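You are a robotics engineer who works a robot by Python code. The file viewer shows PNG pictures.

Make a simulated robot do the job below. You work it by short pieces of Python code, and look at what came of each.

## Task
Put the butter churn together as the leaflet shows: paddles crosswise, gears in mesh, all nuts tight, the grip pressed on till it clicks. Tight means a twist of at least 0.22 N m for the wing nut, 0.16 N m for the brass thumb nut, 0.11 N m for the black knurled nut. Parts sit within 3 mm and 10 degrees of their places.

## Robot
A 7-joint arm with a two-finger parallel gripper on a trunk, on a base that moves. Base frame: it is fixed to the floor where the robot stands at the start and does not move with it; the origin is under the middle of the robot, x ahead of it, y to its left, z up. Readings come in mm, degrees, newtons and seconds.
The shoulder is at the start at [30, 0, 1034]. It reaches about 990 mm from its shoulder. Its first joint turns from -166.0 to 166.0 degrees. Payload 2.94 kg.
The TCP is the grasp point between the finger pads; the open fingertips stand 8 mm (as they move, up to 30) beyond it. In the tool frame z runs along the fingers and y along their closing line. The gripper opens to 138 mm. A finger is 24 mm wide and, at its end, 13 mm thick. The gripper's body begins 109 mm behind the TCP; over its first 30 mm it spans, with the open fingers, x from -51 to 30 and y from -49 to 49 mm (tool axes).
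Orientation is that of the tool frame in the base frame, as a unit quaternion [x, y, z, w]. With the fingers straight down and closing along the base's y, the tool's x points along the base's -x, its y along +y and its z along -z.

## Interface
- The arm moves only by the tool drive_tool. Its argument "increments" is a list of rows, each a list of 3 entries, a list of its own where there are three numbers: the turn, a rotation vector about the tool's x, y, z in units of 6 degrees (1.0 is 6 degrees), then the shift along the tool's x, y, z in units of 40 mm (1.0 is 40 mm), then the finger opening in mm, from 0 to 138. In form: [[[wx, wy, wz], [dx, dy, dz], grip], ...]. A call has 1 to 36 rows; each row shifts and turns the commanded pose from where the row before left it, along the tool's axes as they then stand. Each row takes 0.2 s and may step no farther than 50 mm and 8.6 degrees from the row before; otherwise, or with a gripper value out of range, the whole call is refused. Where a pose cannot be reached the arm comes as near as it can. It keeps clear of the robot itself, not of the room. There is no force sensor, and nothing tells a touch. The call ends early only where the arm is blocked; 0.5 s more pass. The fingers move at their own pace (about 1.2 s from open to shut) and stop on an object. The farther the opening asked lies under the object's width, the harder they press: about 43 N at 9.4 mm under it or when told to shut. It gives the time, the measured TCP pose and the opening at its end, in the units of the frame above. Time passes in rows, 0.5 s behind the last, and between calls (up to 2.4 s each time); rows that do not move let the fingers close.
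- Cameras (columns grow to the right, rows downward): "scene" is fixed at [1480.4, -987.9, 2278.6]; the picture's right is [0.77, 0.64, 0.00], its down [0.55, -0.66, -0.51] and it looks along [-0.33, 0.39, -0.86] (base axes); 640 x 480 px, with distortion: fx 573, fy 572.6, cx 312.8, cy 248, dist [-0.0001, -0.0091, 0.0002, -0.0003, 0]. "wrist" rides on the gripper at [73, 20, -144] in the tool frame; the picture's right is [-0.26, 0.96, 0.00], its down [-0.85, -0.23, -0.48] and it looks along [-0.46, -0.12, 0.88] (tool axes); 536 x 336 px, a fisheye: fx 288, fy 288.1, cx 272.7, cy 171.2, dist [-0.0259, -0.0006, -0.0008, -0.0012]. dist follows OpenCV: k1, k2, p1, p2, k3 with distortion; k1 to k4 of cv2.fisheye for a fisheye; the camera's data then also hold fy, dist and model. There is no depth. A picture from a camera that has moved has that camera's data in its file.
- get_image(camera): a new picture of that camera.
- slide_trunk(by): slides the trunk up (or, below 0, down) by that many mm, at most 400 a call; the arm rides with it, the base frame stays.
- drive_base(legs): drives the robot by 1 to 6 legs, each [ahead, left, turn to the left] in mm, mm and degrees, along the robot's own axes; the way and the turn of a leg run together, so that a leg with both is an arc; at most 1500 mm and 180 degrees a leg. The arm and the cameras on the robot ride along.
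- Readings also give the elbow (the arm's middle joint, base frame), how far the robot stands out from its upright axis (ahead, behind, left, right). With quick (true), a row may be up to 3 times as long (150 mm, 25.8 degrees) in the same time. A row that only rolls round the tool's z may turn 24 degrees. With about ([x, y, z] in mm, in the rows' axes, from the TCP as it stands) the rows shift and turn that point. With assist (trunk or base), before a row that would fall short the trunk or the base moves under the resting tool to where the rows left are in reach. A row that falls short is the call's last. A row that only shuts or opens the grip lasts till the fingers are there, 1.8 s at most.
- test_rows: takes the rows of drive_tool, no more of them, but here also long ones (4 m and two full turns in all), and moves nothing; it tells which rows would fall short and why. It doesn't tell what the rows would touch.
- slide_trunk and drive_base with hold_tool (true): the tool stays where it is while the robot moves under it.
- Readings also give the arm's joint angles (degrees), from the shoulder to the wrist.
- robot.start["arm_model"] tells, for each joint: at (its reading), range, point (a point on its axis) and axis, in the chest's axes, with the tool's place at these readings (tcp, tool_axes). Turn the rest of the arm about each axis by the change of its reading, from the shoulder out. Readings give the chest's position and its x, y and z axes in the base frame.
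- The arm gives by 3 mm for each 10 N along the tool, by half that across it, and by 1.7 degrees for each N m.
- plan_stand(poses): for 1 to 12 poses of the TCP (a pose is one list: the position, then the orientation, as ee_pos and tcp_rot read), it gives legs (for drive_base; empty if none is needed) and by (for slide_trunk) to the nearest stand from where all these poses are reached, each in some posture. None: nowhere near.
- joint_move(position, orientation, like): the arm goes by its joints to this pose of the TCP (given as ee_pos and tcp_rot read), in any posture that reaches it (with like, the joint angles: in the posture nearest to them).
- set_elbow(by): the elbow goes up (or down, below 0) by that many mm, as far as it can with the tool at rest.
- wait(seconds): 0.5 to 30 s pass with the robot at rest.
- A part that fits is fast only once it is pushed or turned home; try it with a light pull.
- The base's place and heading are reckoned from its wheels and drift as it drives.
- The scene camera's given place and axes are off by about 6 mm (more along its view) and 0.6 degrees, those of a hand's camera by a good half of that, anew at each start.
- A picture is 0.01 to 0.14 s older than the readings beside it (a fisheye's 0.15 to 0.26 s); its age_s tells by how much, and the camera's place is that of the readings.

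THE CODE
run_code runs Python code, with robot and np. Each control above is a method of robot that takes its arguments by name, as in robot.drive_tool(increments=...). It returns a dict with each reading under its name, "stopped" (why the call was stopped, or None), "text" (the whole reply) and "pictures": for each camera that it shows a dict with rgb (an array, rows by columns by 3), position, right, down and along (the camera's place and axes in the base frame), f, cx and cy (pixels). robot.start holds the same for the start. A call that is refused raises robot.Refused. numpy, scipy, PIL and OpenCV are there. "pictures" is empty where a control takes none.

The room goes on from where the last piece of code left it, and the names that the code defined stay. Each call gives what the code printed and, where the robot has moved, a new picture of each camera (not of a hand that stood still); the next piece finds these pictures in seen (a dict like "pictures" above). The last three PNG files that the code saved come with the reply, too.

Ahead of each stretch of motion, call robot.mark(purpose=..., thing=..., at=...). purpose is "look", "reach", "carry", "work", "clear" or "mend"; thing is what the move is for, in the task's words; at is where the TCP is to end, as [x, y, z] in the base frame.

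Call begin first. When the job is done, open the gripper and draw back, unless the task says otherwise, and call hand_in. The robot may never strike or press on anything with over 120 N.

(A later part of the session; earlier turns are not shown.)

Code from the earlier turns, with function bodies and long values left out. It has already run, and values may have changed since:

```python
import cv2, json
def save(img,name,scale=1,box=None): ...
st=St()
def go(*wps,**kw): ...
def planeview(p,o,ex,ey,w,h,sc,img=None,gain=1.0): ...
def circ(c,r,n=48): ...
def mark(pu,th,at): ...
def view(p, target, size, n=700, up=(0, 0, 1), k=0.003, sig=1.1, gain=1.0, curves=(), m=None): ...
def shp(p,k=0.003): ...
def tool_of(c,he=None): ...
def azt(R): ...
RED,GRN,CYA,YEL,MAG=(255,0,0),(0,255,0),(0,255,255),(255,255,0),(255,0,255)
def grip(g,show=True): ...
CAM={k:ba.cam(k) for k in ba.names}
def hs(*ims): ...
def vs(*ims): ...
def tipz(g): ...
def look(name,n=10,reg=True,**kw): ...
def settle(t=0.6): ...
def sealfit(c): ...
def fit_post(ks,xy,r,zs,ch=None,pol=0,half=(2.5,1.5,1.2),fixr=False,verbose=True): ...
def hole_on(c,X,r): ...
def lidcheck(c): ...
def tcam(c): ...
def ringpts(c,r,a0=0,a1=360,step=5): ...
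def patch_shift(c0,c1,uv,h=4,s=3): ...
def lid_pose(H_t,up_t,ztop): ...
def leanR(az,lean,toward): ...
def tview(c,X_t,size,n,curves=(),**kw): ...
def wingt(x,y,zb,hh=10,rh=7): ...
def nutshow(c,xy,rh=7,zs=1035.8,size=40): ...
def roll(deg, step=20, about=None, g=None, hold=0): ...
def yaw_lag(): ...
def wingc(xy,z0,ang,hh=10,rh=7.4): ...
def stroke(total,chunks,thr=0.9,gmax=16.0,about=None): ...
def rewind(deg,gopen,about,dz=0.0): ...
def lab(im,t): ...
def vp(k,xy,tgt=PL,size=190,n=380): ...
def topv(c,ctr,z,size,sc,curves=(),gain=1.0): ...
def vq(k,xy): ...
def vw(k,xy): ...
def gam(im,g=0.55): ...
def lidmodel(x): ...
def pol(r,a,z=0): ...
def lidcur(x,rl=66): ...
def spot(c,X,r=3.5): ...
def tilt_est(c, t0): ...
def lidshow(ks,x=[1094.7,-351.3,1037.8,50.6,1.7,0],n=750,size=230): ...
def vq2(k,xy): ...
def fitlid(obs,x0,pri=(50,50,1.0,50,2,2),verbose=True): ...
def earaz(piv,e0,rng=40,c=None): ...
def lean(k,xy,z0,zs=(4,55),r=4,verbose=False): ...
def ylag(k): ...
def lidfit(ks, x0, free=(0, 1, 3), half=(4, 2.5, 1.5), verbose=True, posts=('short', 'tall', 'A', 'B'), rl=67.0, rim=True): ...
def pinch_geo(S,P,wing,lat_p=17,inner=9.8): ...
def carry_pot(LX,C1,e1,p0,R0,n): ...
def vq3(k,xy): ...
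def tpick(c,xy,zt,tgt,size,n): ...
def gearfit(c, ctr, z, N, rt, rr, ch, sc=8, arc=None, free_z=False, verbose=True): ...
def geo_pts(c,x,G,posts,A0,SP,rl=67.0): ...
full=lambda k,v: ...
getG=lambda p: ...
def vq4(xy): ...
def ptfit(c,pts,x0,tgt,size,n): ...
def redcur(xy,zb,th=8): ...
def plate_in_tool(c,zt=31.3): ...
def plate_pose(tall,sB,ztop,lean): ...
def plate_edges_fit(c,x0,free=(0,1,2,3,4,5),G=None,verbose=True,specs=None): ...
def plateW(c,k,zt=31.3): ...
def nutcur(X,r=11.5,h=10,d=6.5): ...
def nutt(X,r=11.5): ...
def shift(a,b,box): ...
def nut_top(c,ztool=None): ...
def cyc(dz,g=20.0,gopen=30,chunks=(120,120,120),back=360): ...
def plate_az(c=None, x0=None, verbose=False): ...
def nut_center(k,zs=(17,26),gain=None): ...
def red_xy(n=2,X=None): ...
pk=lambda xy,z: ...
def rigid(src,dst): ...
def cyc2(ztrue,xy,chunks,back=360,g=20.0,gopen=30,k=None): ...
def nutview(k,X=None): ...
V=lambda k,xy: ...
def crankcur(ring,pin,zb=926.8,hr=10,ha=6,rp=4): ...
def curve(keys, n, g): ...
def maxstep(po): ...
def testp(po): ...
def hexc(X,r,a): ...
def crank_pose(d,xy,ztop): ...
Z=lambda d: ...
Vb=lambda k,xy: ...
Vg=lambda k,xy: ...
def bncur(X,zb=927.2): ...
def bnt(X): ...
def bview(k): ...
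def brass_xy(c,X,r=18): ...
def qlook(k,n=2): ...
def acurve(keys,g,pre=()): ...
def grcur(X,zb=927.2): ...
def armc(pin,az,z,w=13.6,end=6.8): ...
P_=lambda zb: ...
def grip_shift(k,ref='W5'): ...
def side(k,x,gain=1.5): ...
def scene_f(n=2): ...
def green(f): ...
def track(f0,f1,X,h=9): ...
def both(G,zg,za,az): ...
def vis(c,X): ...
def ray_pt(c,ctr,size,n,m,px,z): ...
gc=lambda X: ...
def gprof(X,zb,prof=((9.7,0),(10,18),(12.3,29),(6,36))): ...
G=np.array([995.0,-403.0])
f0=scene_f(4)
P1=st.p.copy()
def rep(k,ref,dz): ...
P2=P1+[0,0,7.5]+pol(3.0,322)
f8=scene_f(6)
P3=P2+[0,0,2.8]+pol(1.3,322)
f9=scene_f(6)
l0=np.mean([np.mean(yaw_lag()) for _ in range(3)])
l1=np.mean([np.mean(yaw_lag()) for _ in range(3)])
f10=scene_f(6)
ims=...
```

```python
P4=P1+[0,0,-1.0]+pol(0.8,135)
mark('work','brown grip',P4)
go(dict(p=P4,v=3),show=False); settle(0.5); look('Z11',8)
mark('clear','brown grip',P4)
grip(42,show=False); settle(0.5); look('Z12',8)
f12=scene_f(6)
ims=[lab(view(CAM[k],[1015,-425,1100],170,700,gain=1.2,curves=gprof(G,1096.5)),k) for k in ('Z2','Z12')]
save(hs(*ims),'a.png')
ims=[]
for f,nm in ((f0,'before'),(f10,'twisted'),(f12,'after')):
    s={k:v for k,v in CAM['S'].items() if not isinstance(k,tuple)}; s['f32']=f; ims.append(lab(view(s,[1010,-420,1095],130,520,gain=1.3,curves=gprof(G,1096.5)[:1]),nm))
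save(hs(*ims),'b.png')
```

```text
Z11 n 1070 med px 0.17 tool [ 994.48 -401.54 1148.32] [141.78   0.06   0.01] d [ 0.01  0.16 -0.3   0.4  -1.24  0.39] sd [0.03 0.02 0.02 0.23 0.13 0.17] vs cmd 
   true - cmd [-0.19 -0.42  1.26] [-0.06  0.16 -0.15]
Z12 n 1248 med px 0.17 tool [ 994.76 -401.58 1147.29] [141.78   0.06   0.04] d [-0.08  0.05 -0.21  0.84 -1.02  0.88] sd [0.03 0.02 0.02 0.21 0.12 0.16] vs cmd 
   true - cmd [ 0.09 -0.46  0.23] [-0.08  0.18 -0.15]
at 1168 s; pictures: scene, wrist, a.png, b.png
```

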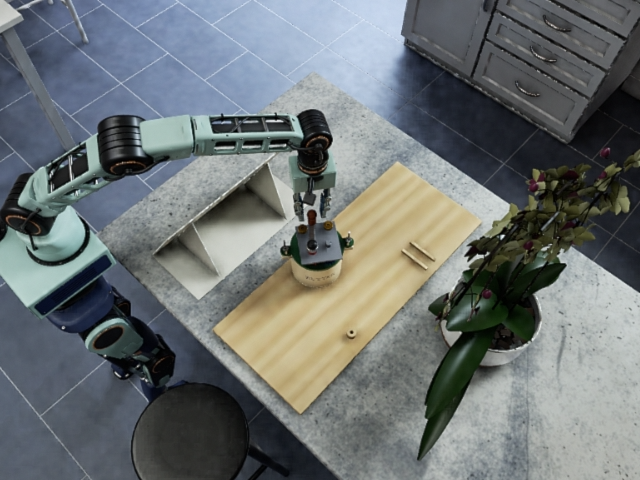

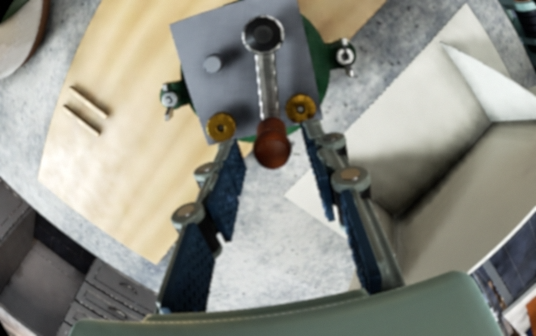

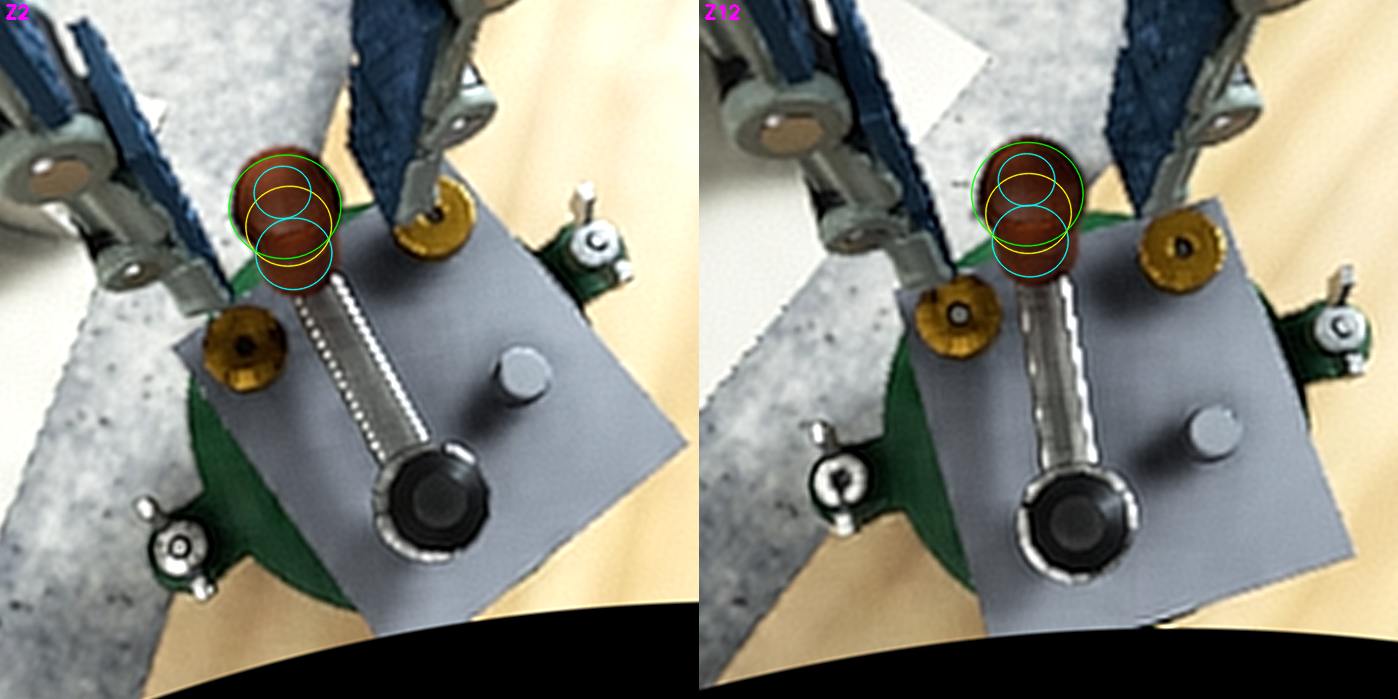

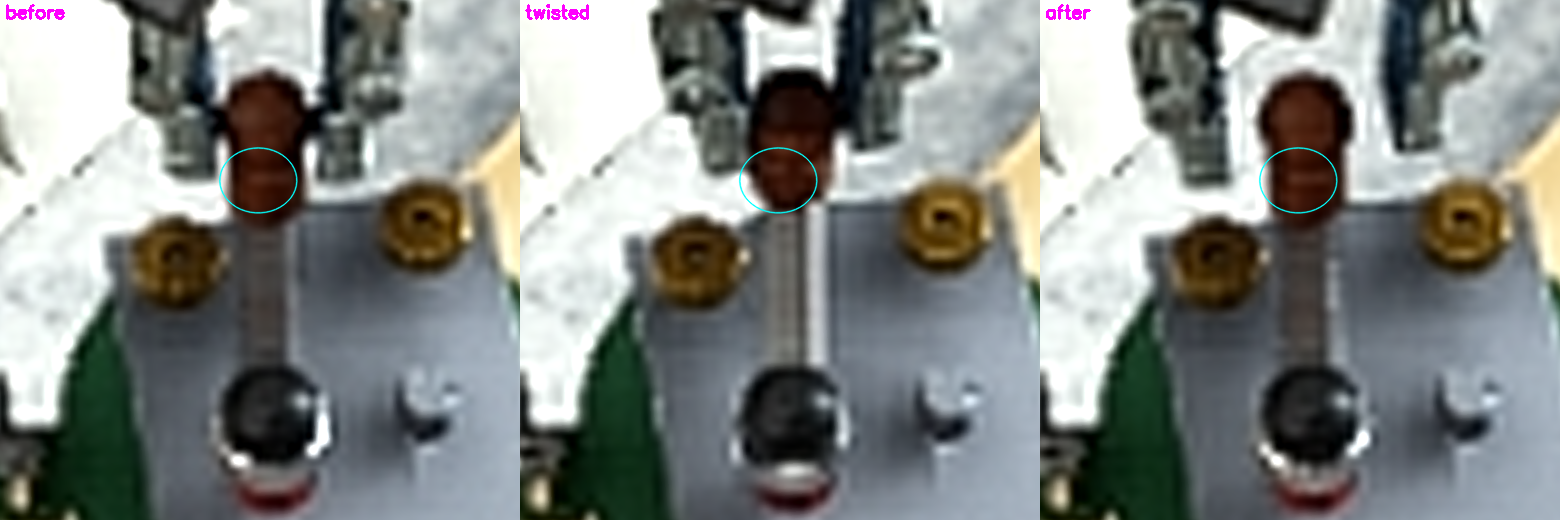

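```python
c=CAM['Z12']; sc=5; ctr=[1030,-422]; size=220
im=topv(c,ctr,1070.4,size,sc,gain=1.3)
for x in range(940,1140,20):
    u=int((x-ctr[0])*sc+size*sc/2); cv2.line(im,(u,0),(u,14),(255,0,255),1); cv2.putText(im,str(x),(u-18,28),0,0.45,(255,0,255),1)
for y in range(-520,-310,20):
    v=int(-(y-ctr[1])*sc+size*sc/2); cv2.line(im,(0,v),(14,v),(255,0,255),1); cv2.putText(im,str(y),(16,v+4),0,0.45,(255,0,255),1)
save(im,'a.png')
print([ (g,tipz(g)) for g in (90,99,105,112,120)])
```

```text
[(90, 22.9), (99, 21.19), (105, 19.289473684210527), (112, 16.894736842105264), (120, 14.157894736842106)]
at 1168 s; pictures: a.png
```

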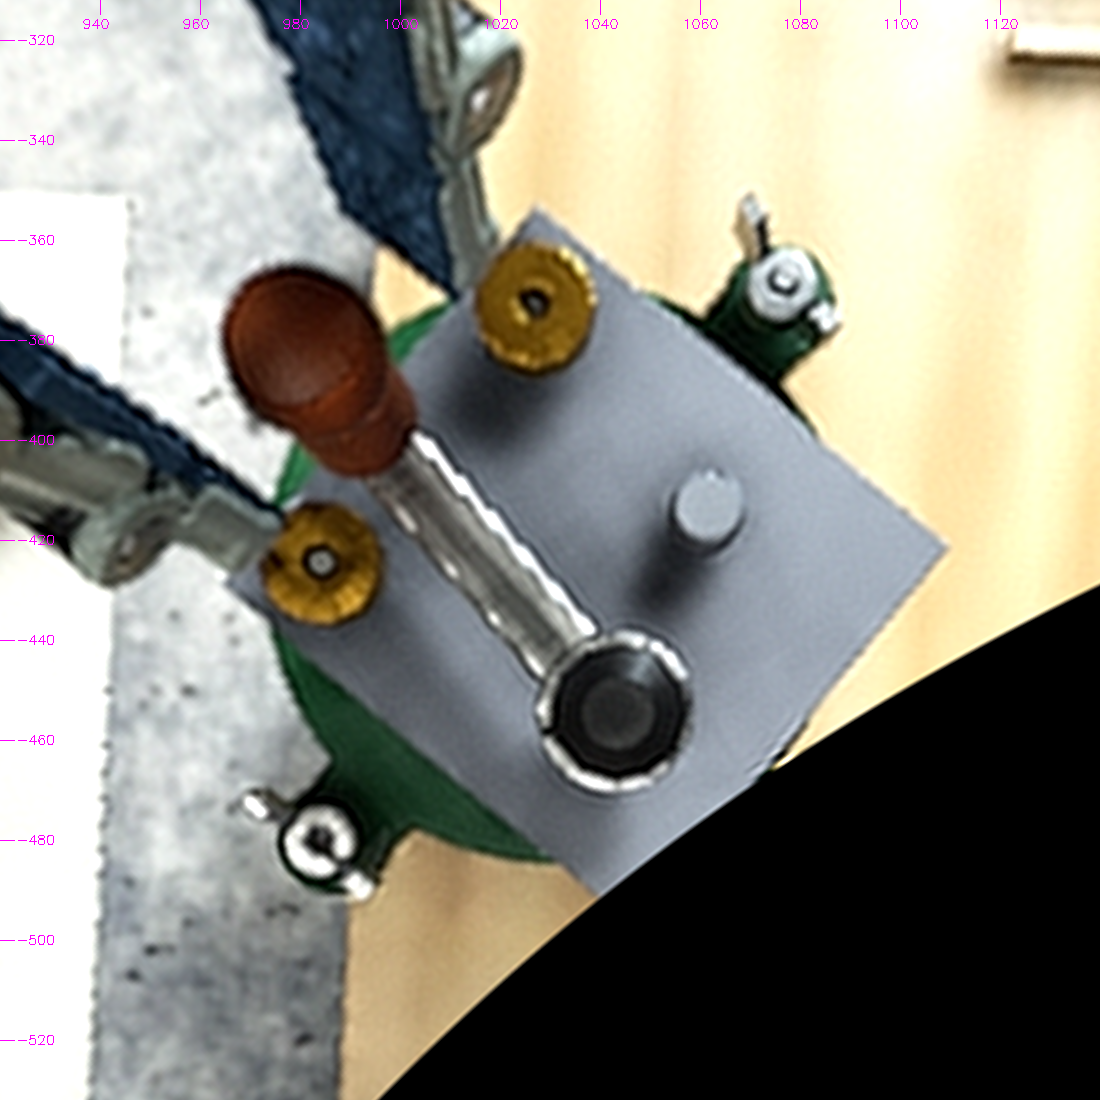

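```python
ims=[]
for k in ('X6','X8','X9','Y1','Y3','Y5','Y6','Y9','Y10','Z1','Z5','Z12'):
    ims.append(lab(topv(CAM[k],[1077,-358],1055,64,4.1,gain=1.0),k))
ims2=[]
for k in ('Z1','Z2','Z5','Z9','Z10','Z12'):
    ims2.append(lab(topv(CAM[k],[977,-484],1055,64,4.1,gain=1.2),k))
save(vs(hs(*ims[:6]),hs(*ims[6:]),hs(*ims2)),'a.png')
```

```text
at 1168 s; pictures: a.png
```

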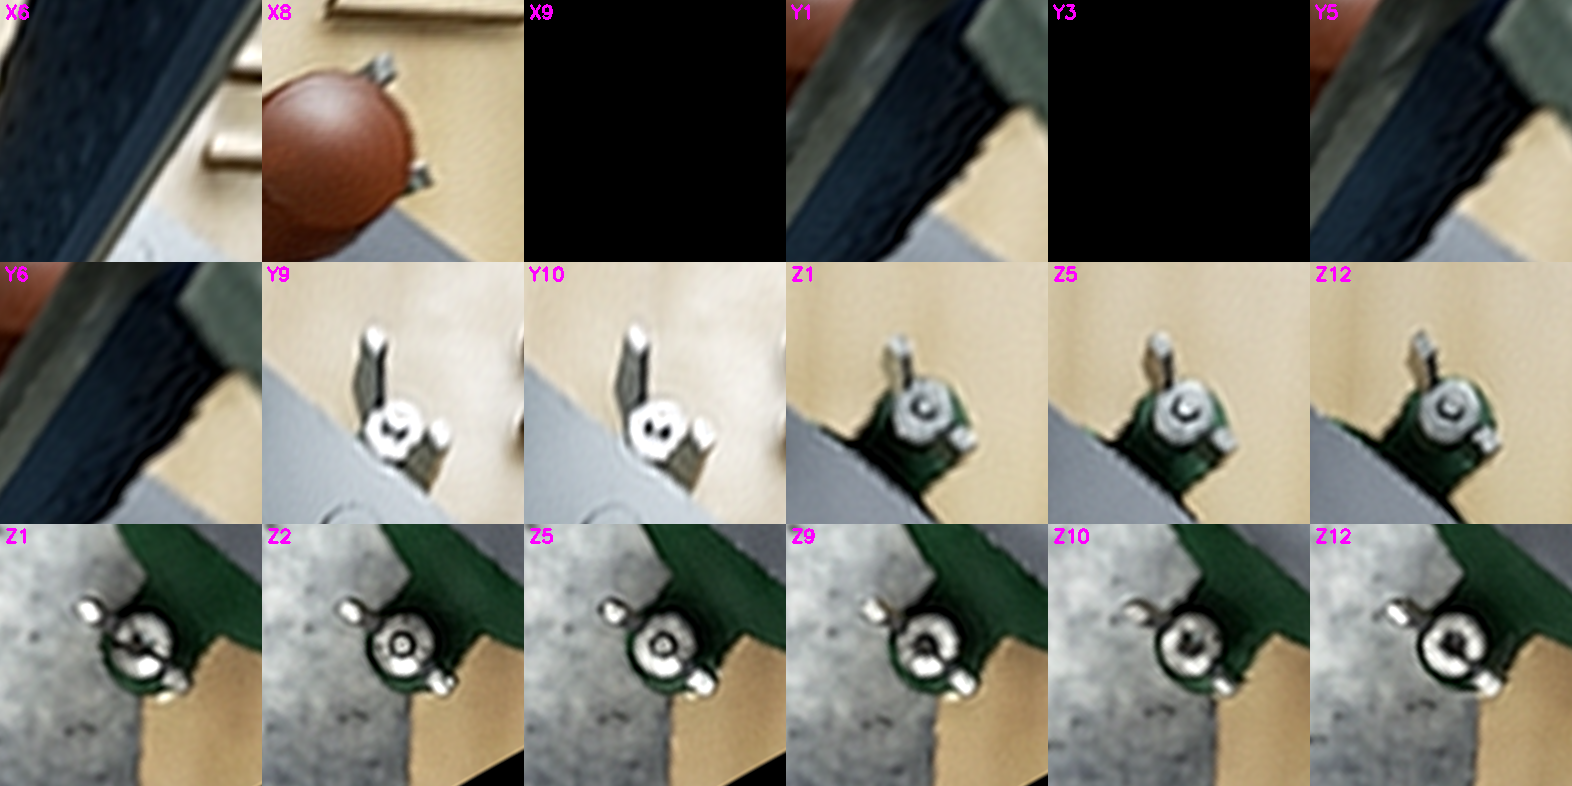

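```python
order=list(CAM.keys()); i0=order.index('M1'); i1=order.index('X8')
ims=[]; used=[]
for k in order[i0:i1+1]:
    c=CAM[k]
    X=np.array([1069,-340,1052.]) if order.index(k)<order.index('R5') else np.array([1072,-350,1052.])
    if not vis(c,X): continue
    used.append(k); ims.append(lab(topv(c,X[:2],1055,72,2.2,gain=1.1),k))
print(len(ims),used)
while len(ims)%12: ims.append(np.zeros_like(ims[0]))
save(vs(*[hs(*ims[i:i+12]) for i in range(0,len(ims),12)]),'a.png')
```

```text
90 ['M2', 'M3', 'M4', 'N2', 'S21', 'N3', 'N4', 'N5', 'S22', 'O2', 'O3', 'O4', 'O5', 'S23', 'P2', 'P3', 'P4', 'P5', 'P6', 'S24', 'Q1', 'Q4', 'Q5', 'Q6', 'Q7', 'S25', 'S26', 'R3', 'S27', 'R3b', 'R3c', 'S28', 'R4', 'R5', 'R6', 'R7', 'R8', 'R9', 'R10', 'R11', 'R12', 'T1', 'T2', 'T3', 'T4', 'T5', 'T6', 'T7', 'T8', 'T9', 'T10', 'T11', 'U3', 'U4', 'U5', 'U6', 'U7', 'S29', 'V3', 'V4', 'V5', 'V6', 'V7', 'V8', 'V9', 'tmp', 'V10', 'V11', 'V12', 'W3', 'W4', 'W5', 'W60', 'W61', 'W62', 'W70', 'W71', 'W80', 'W81', 'W9', 'X1', 'S30', 'X2', 'X3', 'X4', 'X5', 'S31', 'X6', 'X7', 'X8']
at 1168 s; pictures: a.png
```

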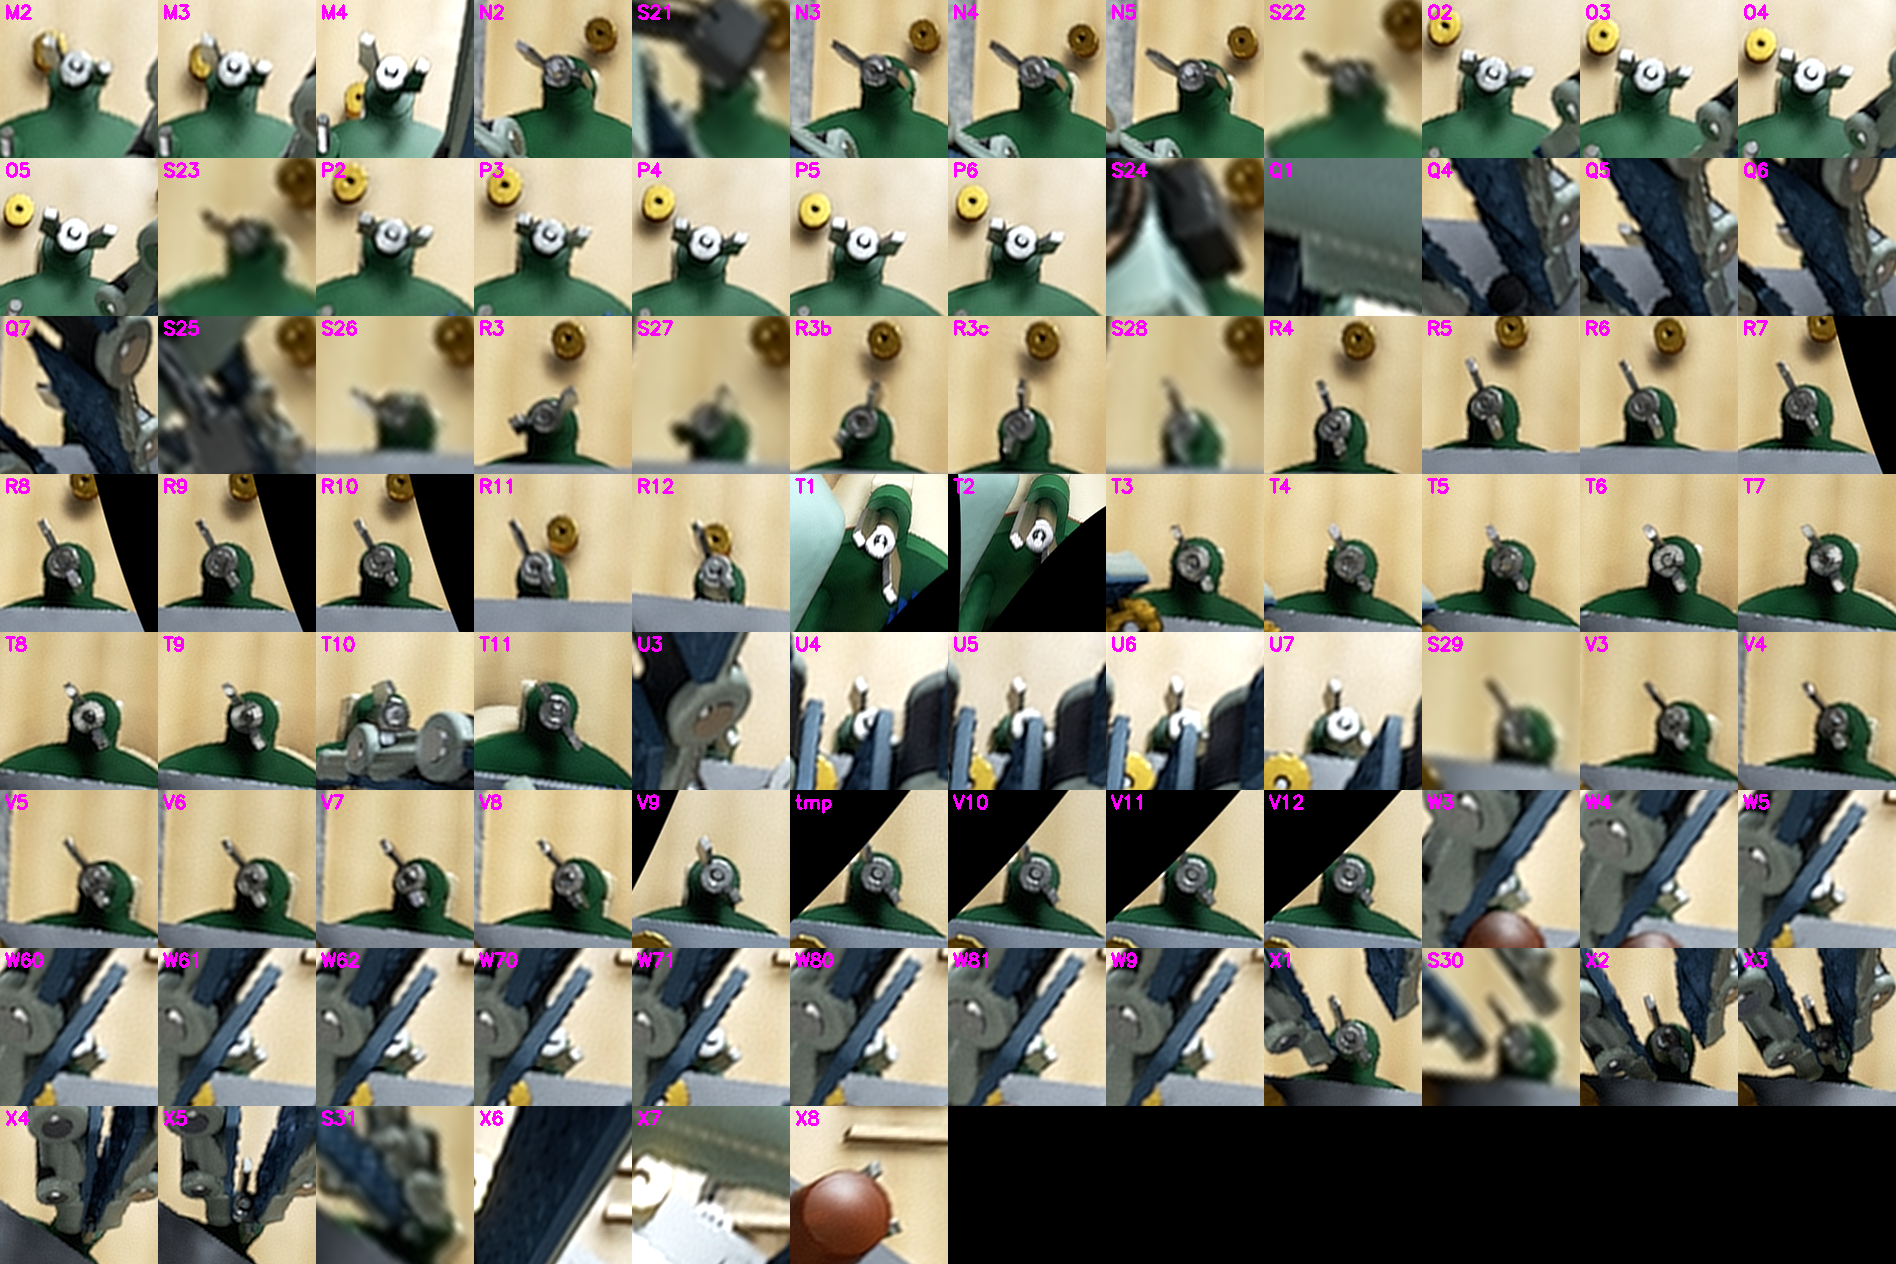

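```python
N1=np.array([1077.7,-362.3]); N2=np.array([977.0,-484.0])
ims=[]
for S in (N1,N2):
    row=[lab(topv(CAM[k],S,1056,44,9,gain=1.0 if S is N1 else 1.4,curves=[(circ([*S,1056],14.3),CYA)]),k) for k in ('Y10','Z1','Z5','Z12')]
    ims.append(hs(*row))
save(vs(*ims),'a.png')
ims=[]
for S in (N1,N2):
    row=[lab(view(CAM[k],[*S,1046],40,396,gain=0.9 if S is N1 else 1.2),k) for k in ('Z2','Z5','Z11','Z12')]
    ims.append(hs(*row))
save(vs(*ims),'b.png')
for k in ('Y10','Z1','Z5','Z12'): print(k,np.round(CAM[k]['position'],1))
```

```text
Y10 [1023.3 -545.9 1222. ]
Z1 [1026.4 -476.3 1317.9]
Z5 [1026.2 -471.3 1292.7]
Z12 [1039.8 -462.9 1292. ]
at 1168 s; pictures: a.png, b.png
```

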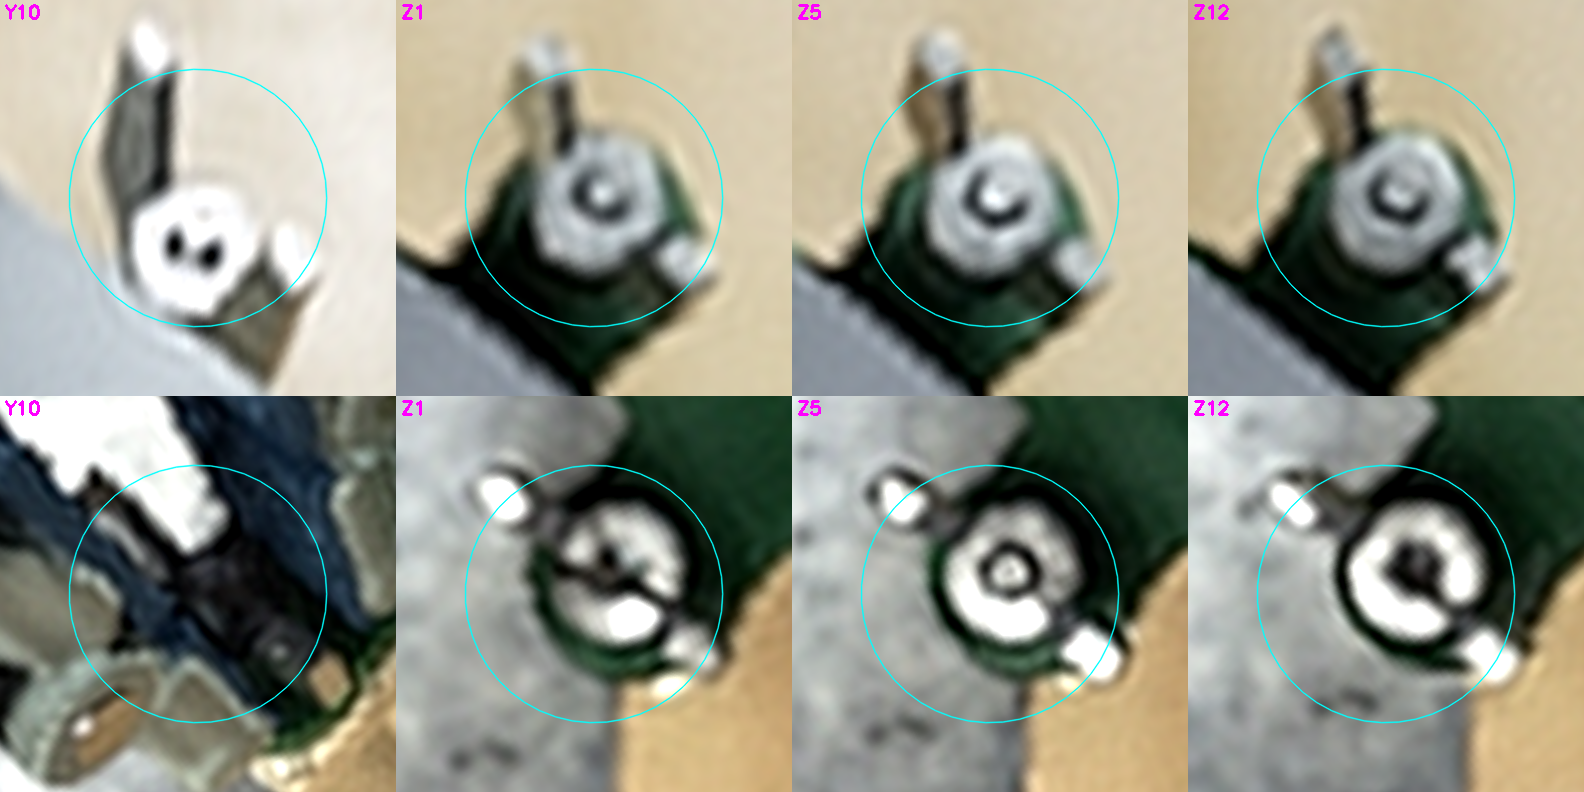

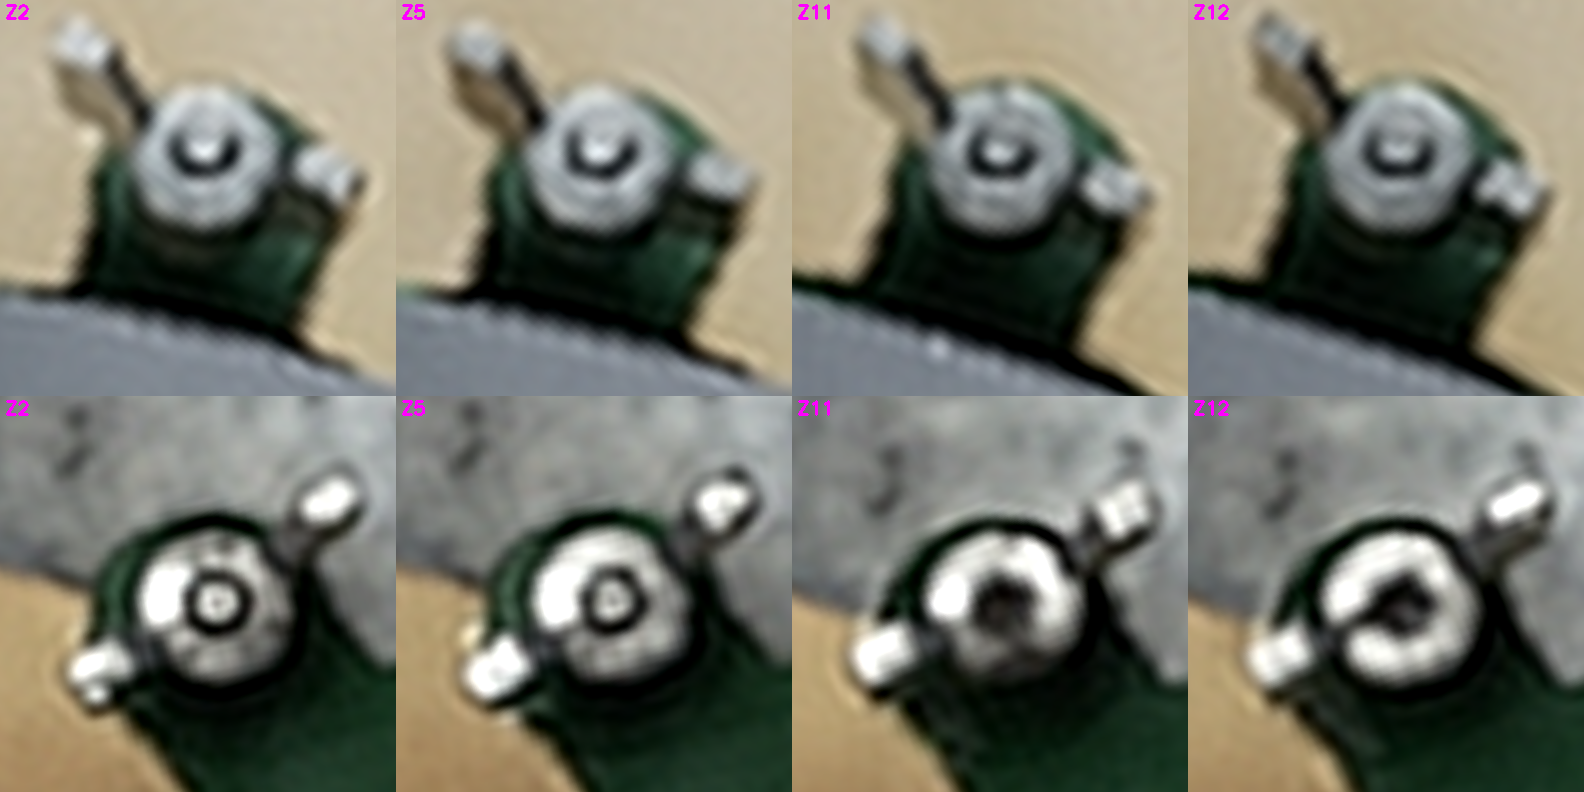

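```python
for k in order[:order.index('H9')]:
    c=CAM[k]
    if c.get('model')=='fisheye':
        try:
            p,R=tool_of(c); print(k,np.round(p).astype(int),np.round(azt(R)).astype(int),end=' | ')
        except Exception as e: print(k,'?',end=' | ')
    else: print('\n',k,end=' | ')
print(); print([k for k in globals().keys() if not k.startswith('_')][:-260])
import glob; print(sorted(glob.glob('*.png')))
```

```text
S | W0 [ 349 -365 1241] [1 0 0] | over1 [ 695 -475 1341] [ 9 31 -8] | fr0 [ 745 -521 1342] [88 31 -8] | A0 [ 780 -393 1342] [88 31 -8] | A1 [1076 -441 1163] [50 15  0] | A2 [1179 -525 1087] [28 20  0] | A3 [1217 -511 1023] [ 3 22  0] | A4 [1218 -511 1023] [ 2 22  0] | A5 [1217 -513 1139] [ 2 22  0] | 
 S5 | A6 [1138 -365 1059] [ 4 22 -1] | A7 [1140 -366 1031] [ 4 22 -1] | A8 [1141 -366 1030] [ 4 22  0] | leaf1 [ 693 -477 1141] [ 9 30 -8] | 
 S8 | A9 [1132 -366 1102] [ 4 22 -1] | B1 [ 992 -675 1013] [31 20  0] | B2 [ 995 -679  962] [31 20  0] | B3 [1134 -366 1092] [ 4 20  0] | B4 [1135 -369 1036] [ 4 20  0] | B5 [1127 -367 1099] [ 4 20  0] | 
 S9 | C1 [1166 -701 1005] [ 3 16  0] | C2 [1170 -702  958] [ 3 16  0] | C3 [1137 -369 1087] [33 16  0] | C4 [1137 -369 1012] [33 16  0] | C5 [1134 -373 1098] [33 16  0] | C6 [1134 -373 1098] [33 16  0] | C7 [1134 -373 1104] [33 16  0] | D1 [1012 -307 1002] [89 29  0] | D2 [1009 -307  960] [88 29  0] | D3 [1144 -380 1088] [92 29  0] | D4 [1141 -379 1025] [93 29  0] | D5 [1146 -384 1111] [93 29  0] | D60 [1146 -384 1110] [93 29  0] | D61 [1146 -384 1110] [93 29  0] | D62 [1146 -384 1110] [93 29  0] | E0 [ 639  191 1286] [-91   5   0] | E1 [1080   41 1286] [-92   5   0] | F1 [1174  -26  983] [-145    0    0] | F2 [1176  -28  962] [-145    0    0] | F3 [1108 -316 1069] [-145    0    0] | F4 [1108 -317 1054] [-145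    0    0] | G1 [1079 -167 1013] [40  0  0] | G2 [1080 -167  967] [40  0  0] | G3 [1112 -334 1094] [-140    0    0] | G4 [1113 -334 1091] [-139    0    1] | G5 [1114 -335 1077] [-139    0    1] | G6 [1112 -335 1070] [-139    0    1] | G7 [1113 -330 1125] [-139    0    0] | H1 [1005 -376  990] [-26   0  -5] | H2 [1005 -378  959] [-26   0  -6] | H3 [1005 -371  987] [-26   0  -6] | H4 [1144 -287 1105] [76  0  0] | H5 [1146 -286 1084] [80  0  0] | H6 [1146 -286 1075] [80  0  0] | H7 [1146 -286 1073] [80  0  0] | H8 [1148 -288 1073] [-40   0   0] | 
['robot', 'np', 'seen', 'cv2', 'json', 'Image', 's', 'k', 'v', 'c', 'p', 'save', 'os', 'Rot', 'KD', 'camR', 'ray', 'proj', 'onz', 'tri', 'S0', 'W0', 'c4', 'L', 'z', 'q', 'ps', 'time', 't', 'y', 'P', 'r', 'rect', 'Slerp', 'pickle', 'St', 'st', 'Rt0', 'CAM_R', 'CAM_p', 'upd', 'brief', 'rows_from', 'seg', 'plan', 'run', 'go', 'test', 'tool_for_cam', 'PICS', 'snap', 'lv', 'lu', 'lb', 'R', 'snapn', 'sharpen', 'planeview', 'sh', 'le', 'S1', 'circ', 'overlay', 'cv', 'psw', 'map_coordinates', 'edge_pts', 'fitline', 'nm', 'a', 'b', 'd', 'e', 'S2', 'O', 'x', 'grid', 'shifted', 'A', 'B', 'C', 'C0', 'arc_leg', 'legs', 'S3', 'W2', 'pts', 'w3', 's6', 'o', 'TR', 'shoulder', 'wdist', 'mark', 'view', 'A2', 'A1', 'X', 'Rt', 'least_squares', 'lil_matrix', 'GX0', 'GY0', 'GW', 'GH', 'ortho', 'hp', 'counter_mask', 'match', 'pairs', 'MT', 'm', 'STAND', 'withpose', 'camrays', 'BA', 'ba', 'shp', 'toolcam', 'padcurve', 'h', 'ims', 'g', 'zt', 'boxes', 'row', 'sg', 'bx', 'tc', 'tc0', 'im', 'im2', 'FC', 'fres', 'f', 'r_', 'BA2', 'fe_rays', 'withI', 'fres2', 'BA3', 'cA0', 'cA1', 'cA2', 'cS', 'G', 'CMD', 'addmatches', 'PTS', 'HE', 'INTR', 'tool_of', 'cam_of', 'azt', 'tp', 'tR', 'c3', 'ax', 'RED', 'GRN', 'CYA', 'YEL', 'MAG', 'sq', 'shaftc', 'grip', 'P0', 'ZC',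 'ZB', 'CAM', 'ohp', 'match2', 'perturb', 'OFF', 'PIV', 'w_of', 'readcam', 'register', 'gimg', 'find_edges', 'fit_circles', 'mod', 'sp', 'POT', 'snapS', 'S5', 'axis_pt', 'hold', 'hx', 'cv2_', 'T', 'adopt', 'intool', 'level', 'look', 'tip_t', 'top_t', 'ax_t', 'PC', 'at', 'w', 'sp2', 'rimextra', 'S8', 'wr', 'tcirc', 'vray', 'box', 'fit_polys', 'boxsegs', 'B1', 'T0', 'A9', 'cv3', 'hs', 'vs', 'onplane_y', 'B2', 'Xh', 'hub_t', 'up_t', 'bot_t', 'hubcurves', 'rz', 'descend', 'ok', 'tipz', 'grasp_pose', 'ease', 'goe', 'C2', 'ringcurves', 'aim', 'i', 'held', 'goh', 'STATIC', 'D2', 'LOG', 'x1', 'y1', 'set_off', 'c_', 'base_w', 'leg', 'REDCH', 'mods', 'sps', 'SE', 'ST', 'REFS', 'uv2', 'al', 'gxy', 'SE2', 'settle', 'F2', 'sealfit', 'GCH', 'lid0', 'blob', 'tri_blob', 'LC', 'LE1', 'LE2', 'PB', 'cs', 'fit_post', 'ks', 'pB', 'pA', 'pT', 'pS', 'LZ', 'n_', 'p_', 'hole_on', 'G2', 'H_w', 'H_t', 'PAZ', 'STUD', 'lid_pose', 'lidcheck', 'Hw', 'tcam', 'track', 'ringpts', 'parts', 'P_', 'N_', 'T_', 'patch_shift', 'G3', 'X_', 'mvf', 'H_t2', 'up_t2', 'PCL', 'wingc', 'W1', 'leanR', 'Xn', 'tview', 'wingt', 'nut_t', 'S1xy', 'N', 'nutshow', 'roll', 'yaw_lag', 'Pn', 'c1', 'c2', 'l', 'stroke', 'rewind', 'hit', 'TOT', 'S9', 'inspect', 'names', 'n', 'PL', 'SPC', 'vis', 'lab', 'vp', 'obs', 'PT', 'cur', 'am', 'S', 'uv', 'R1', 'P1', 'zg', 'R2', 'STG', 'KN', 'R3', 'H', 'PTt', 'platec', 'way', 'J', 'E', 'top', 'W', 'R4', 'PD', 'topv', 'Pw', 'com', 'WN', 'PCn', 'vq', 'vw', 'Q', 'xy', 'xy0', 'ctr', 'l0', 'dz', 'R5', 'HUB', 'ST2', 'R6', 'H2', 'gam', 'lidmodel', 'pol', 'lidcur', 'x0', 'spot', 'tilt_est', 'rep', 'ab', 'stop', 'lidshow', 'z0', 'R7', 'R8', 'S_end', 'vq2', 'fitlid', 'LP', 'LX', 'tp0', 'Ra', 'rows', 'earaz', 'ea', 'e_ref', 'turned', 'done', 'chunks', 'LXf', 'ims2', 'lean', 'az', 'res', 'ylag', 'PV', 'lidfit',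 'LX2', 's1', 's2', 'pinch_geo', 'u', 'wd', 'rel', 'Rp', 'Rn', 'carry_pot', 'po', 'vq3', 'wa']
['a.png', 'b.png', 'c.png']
at 1168 s; pictures: none, as the robot has not moved
```

```python
for nm in ('POT','SE','SE2','ST','LC','LE1','LE2','LZ','STUD','PCL','LP','LX','LXf','TOT','HUB','turned','S_end'):
    print(nm, globals()[nm])
c=CAM['leaf1']; im=cv2.resize(np.clip(shp(c),0,255).astype(np.uint8),None,fx=3,fy=3,interpolation=cv2.INTER_CUBIC); save(im,'a.png')
ims=[lab(view(CAM[k],X,190,620,gain=1.1,m=460),k) for k,X in (('F1',[1174,-26,930]),('F3',[1142,-366,1028]),('G3',[1142,-366,1028]),('G1',[1100,-167,935]),('H3',[1142,-366,1030]),('I4',[1110,-340,1030]))]
save(vs(hs(*ims[:3]),hs(*ims[3:])),'b.png')
```

```text
POT [1142.57 -366.63 1025.31   59.35   66.02]
SE [1209.95  -75.65  936.26   55.78   65.68]
SE2 [1210.09  -78.11]
ST [array([1138.9 , -445.77, 1049.12]), array([1147.04, -285.24, 1049.16])]
LC [1049.25 -133.65  933.5 ]
LE1 [1052.68  -53.93  933.48]
LE2 [1045.93 -213.26  933.51]
LZ Rotation.from_matrix(array([[ 0.04, -1.  ,  0.  ],
                            [ 1.  ,  0.04,  0.  ],
                            [ 0.  ,  0.  ,  1.  ]]))
STUD [array([1139.08, -446.45]), array([1146.05, -286.81])]
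PCL [1142.75 -367.3 ]
LP {'A': [np.float64(31.740750650272), np.float64(29.59872882671243), 41.5], 'B': [np.float64(-31.740750650272), np.float64(29.59872882671244), 41.5], 'short': [np.float64(19.100000000000005), np.float64(-33.082170424565554), 26.5], 'tall': [np.float64(-19.099999999999994), np.float64(-33.08217042456556), 70], 'tallb': [np.float64(-19.099999999999994), np.float64(-33.08217042456556), 0], 'shortb': [np.float64(19.100000000000005), np.float64(-33.082170424565554), 0], 'ctr': [0, 0, 0], 'n1': [79.8, 0, 10], 'n2': [-79.8, 0, 10]}
LX [1064.1  -417.45 1035.8    86.3     0.      0.  ]
LXf [np.float64(1068.0597783321566), np.float64(-407.81292219614113), 1035.8, np.float64(74.6514736896461), 0, 0]
TOT 1785
HUB [1076.3 -513.7]
turned 12
S_end [1046.   -490.   1070.35]
at 1168 s; pictures: a.png, b.png
```

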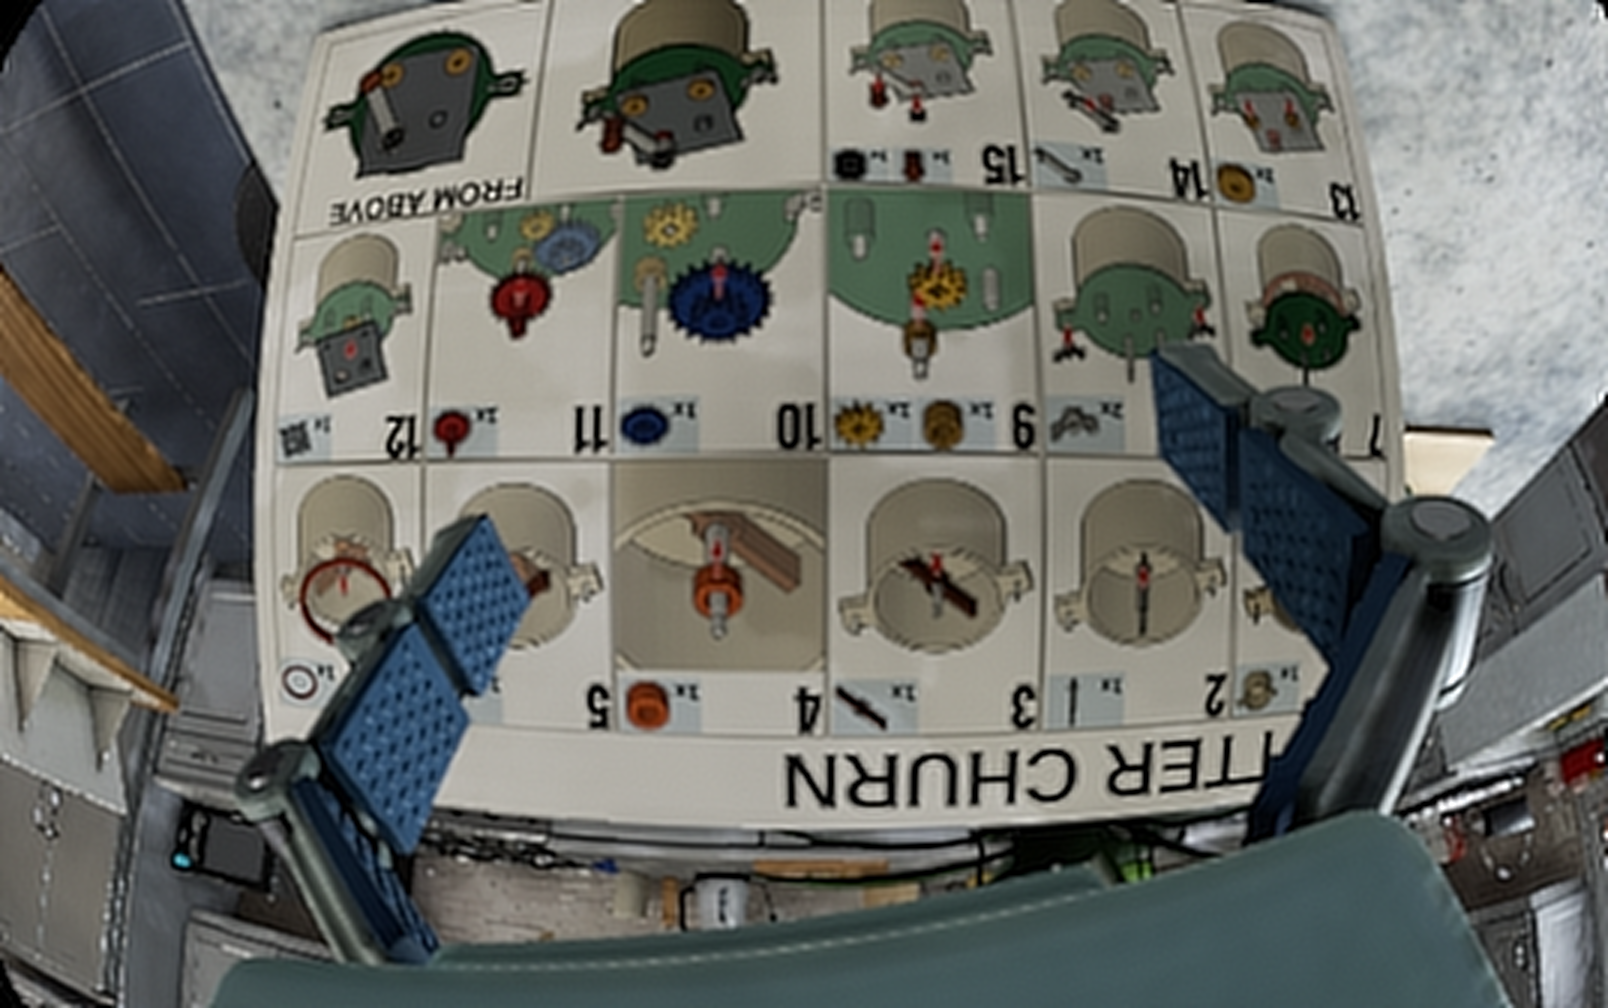

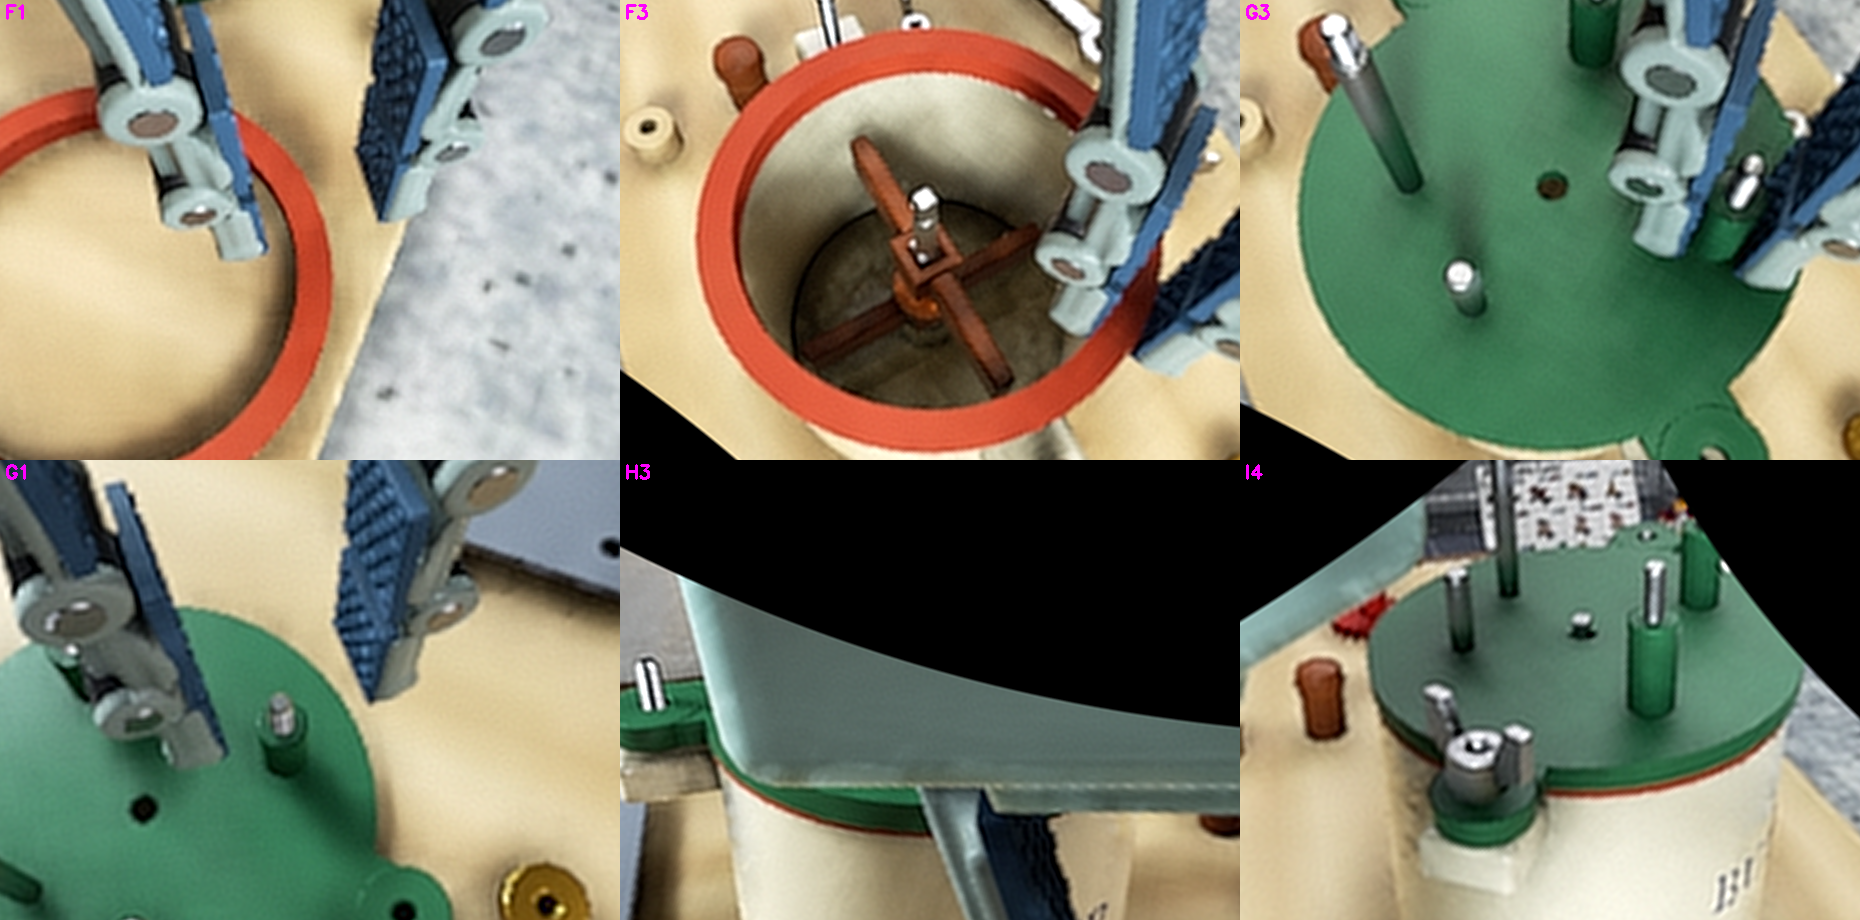

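```python
def sidev(k,xpl=13.0,sc=9):
    c=CAM[k]; p,R=tool_of(c); M=R.as_matrix(); o=p+M@np.array([xpl,0,5.])
    im=planeview(c,o,M[:,1],M[:,2],84,64,sc,shp(c),1.2).copy(); H,W=im.shape[:2]
    for y in range(-40,41,10):
        u=int(W/2+y*sc); cv2.line(im,(u,0),(u,H),(255,0,255),1); cv2.putText(im,str(y),(u+2,12),0,0.45,(255,255,0),1)
    for z in range(-20,36,10):
        v=int(H/2+(z-5)*sc); cv2.line(im,(0,v),(W,v),(255,0,255),1); cv2.putText(im,str(z),(2,v-2),0,0.45,(255,255,0),1)
    return im
save(hs(sidev('Y5'),sidev('Y4')),'a.png')
```

```text
at 1168 s; pictures: a.png
```

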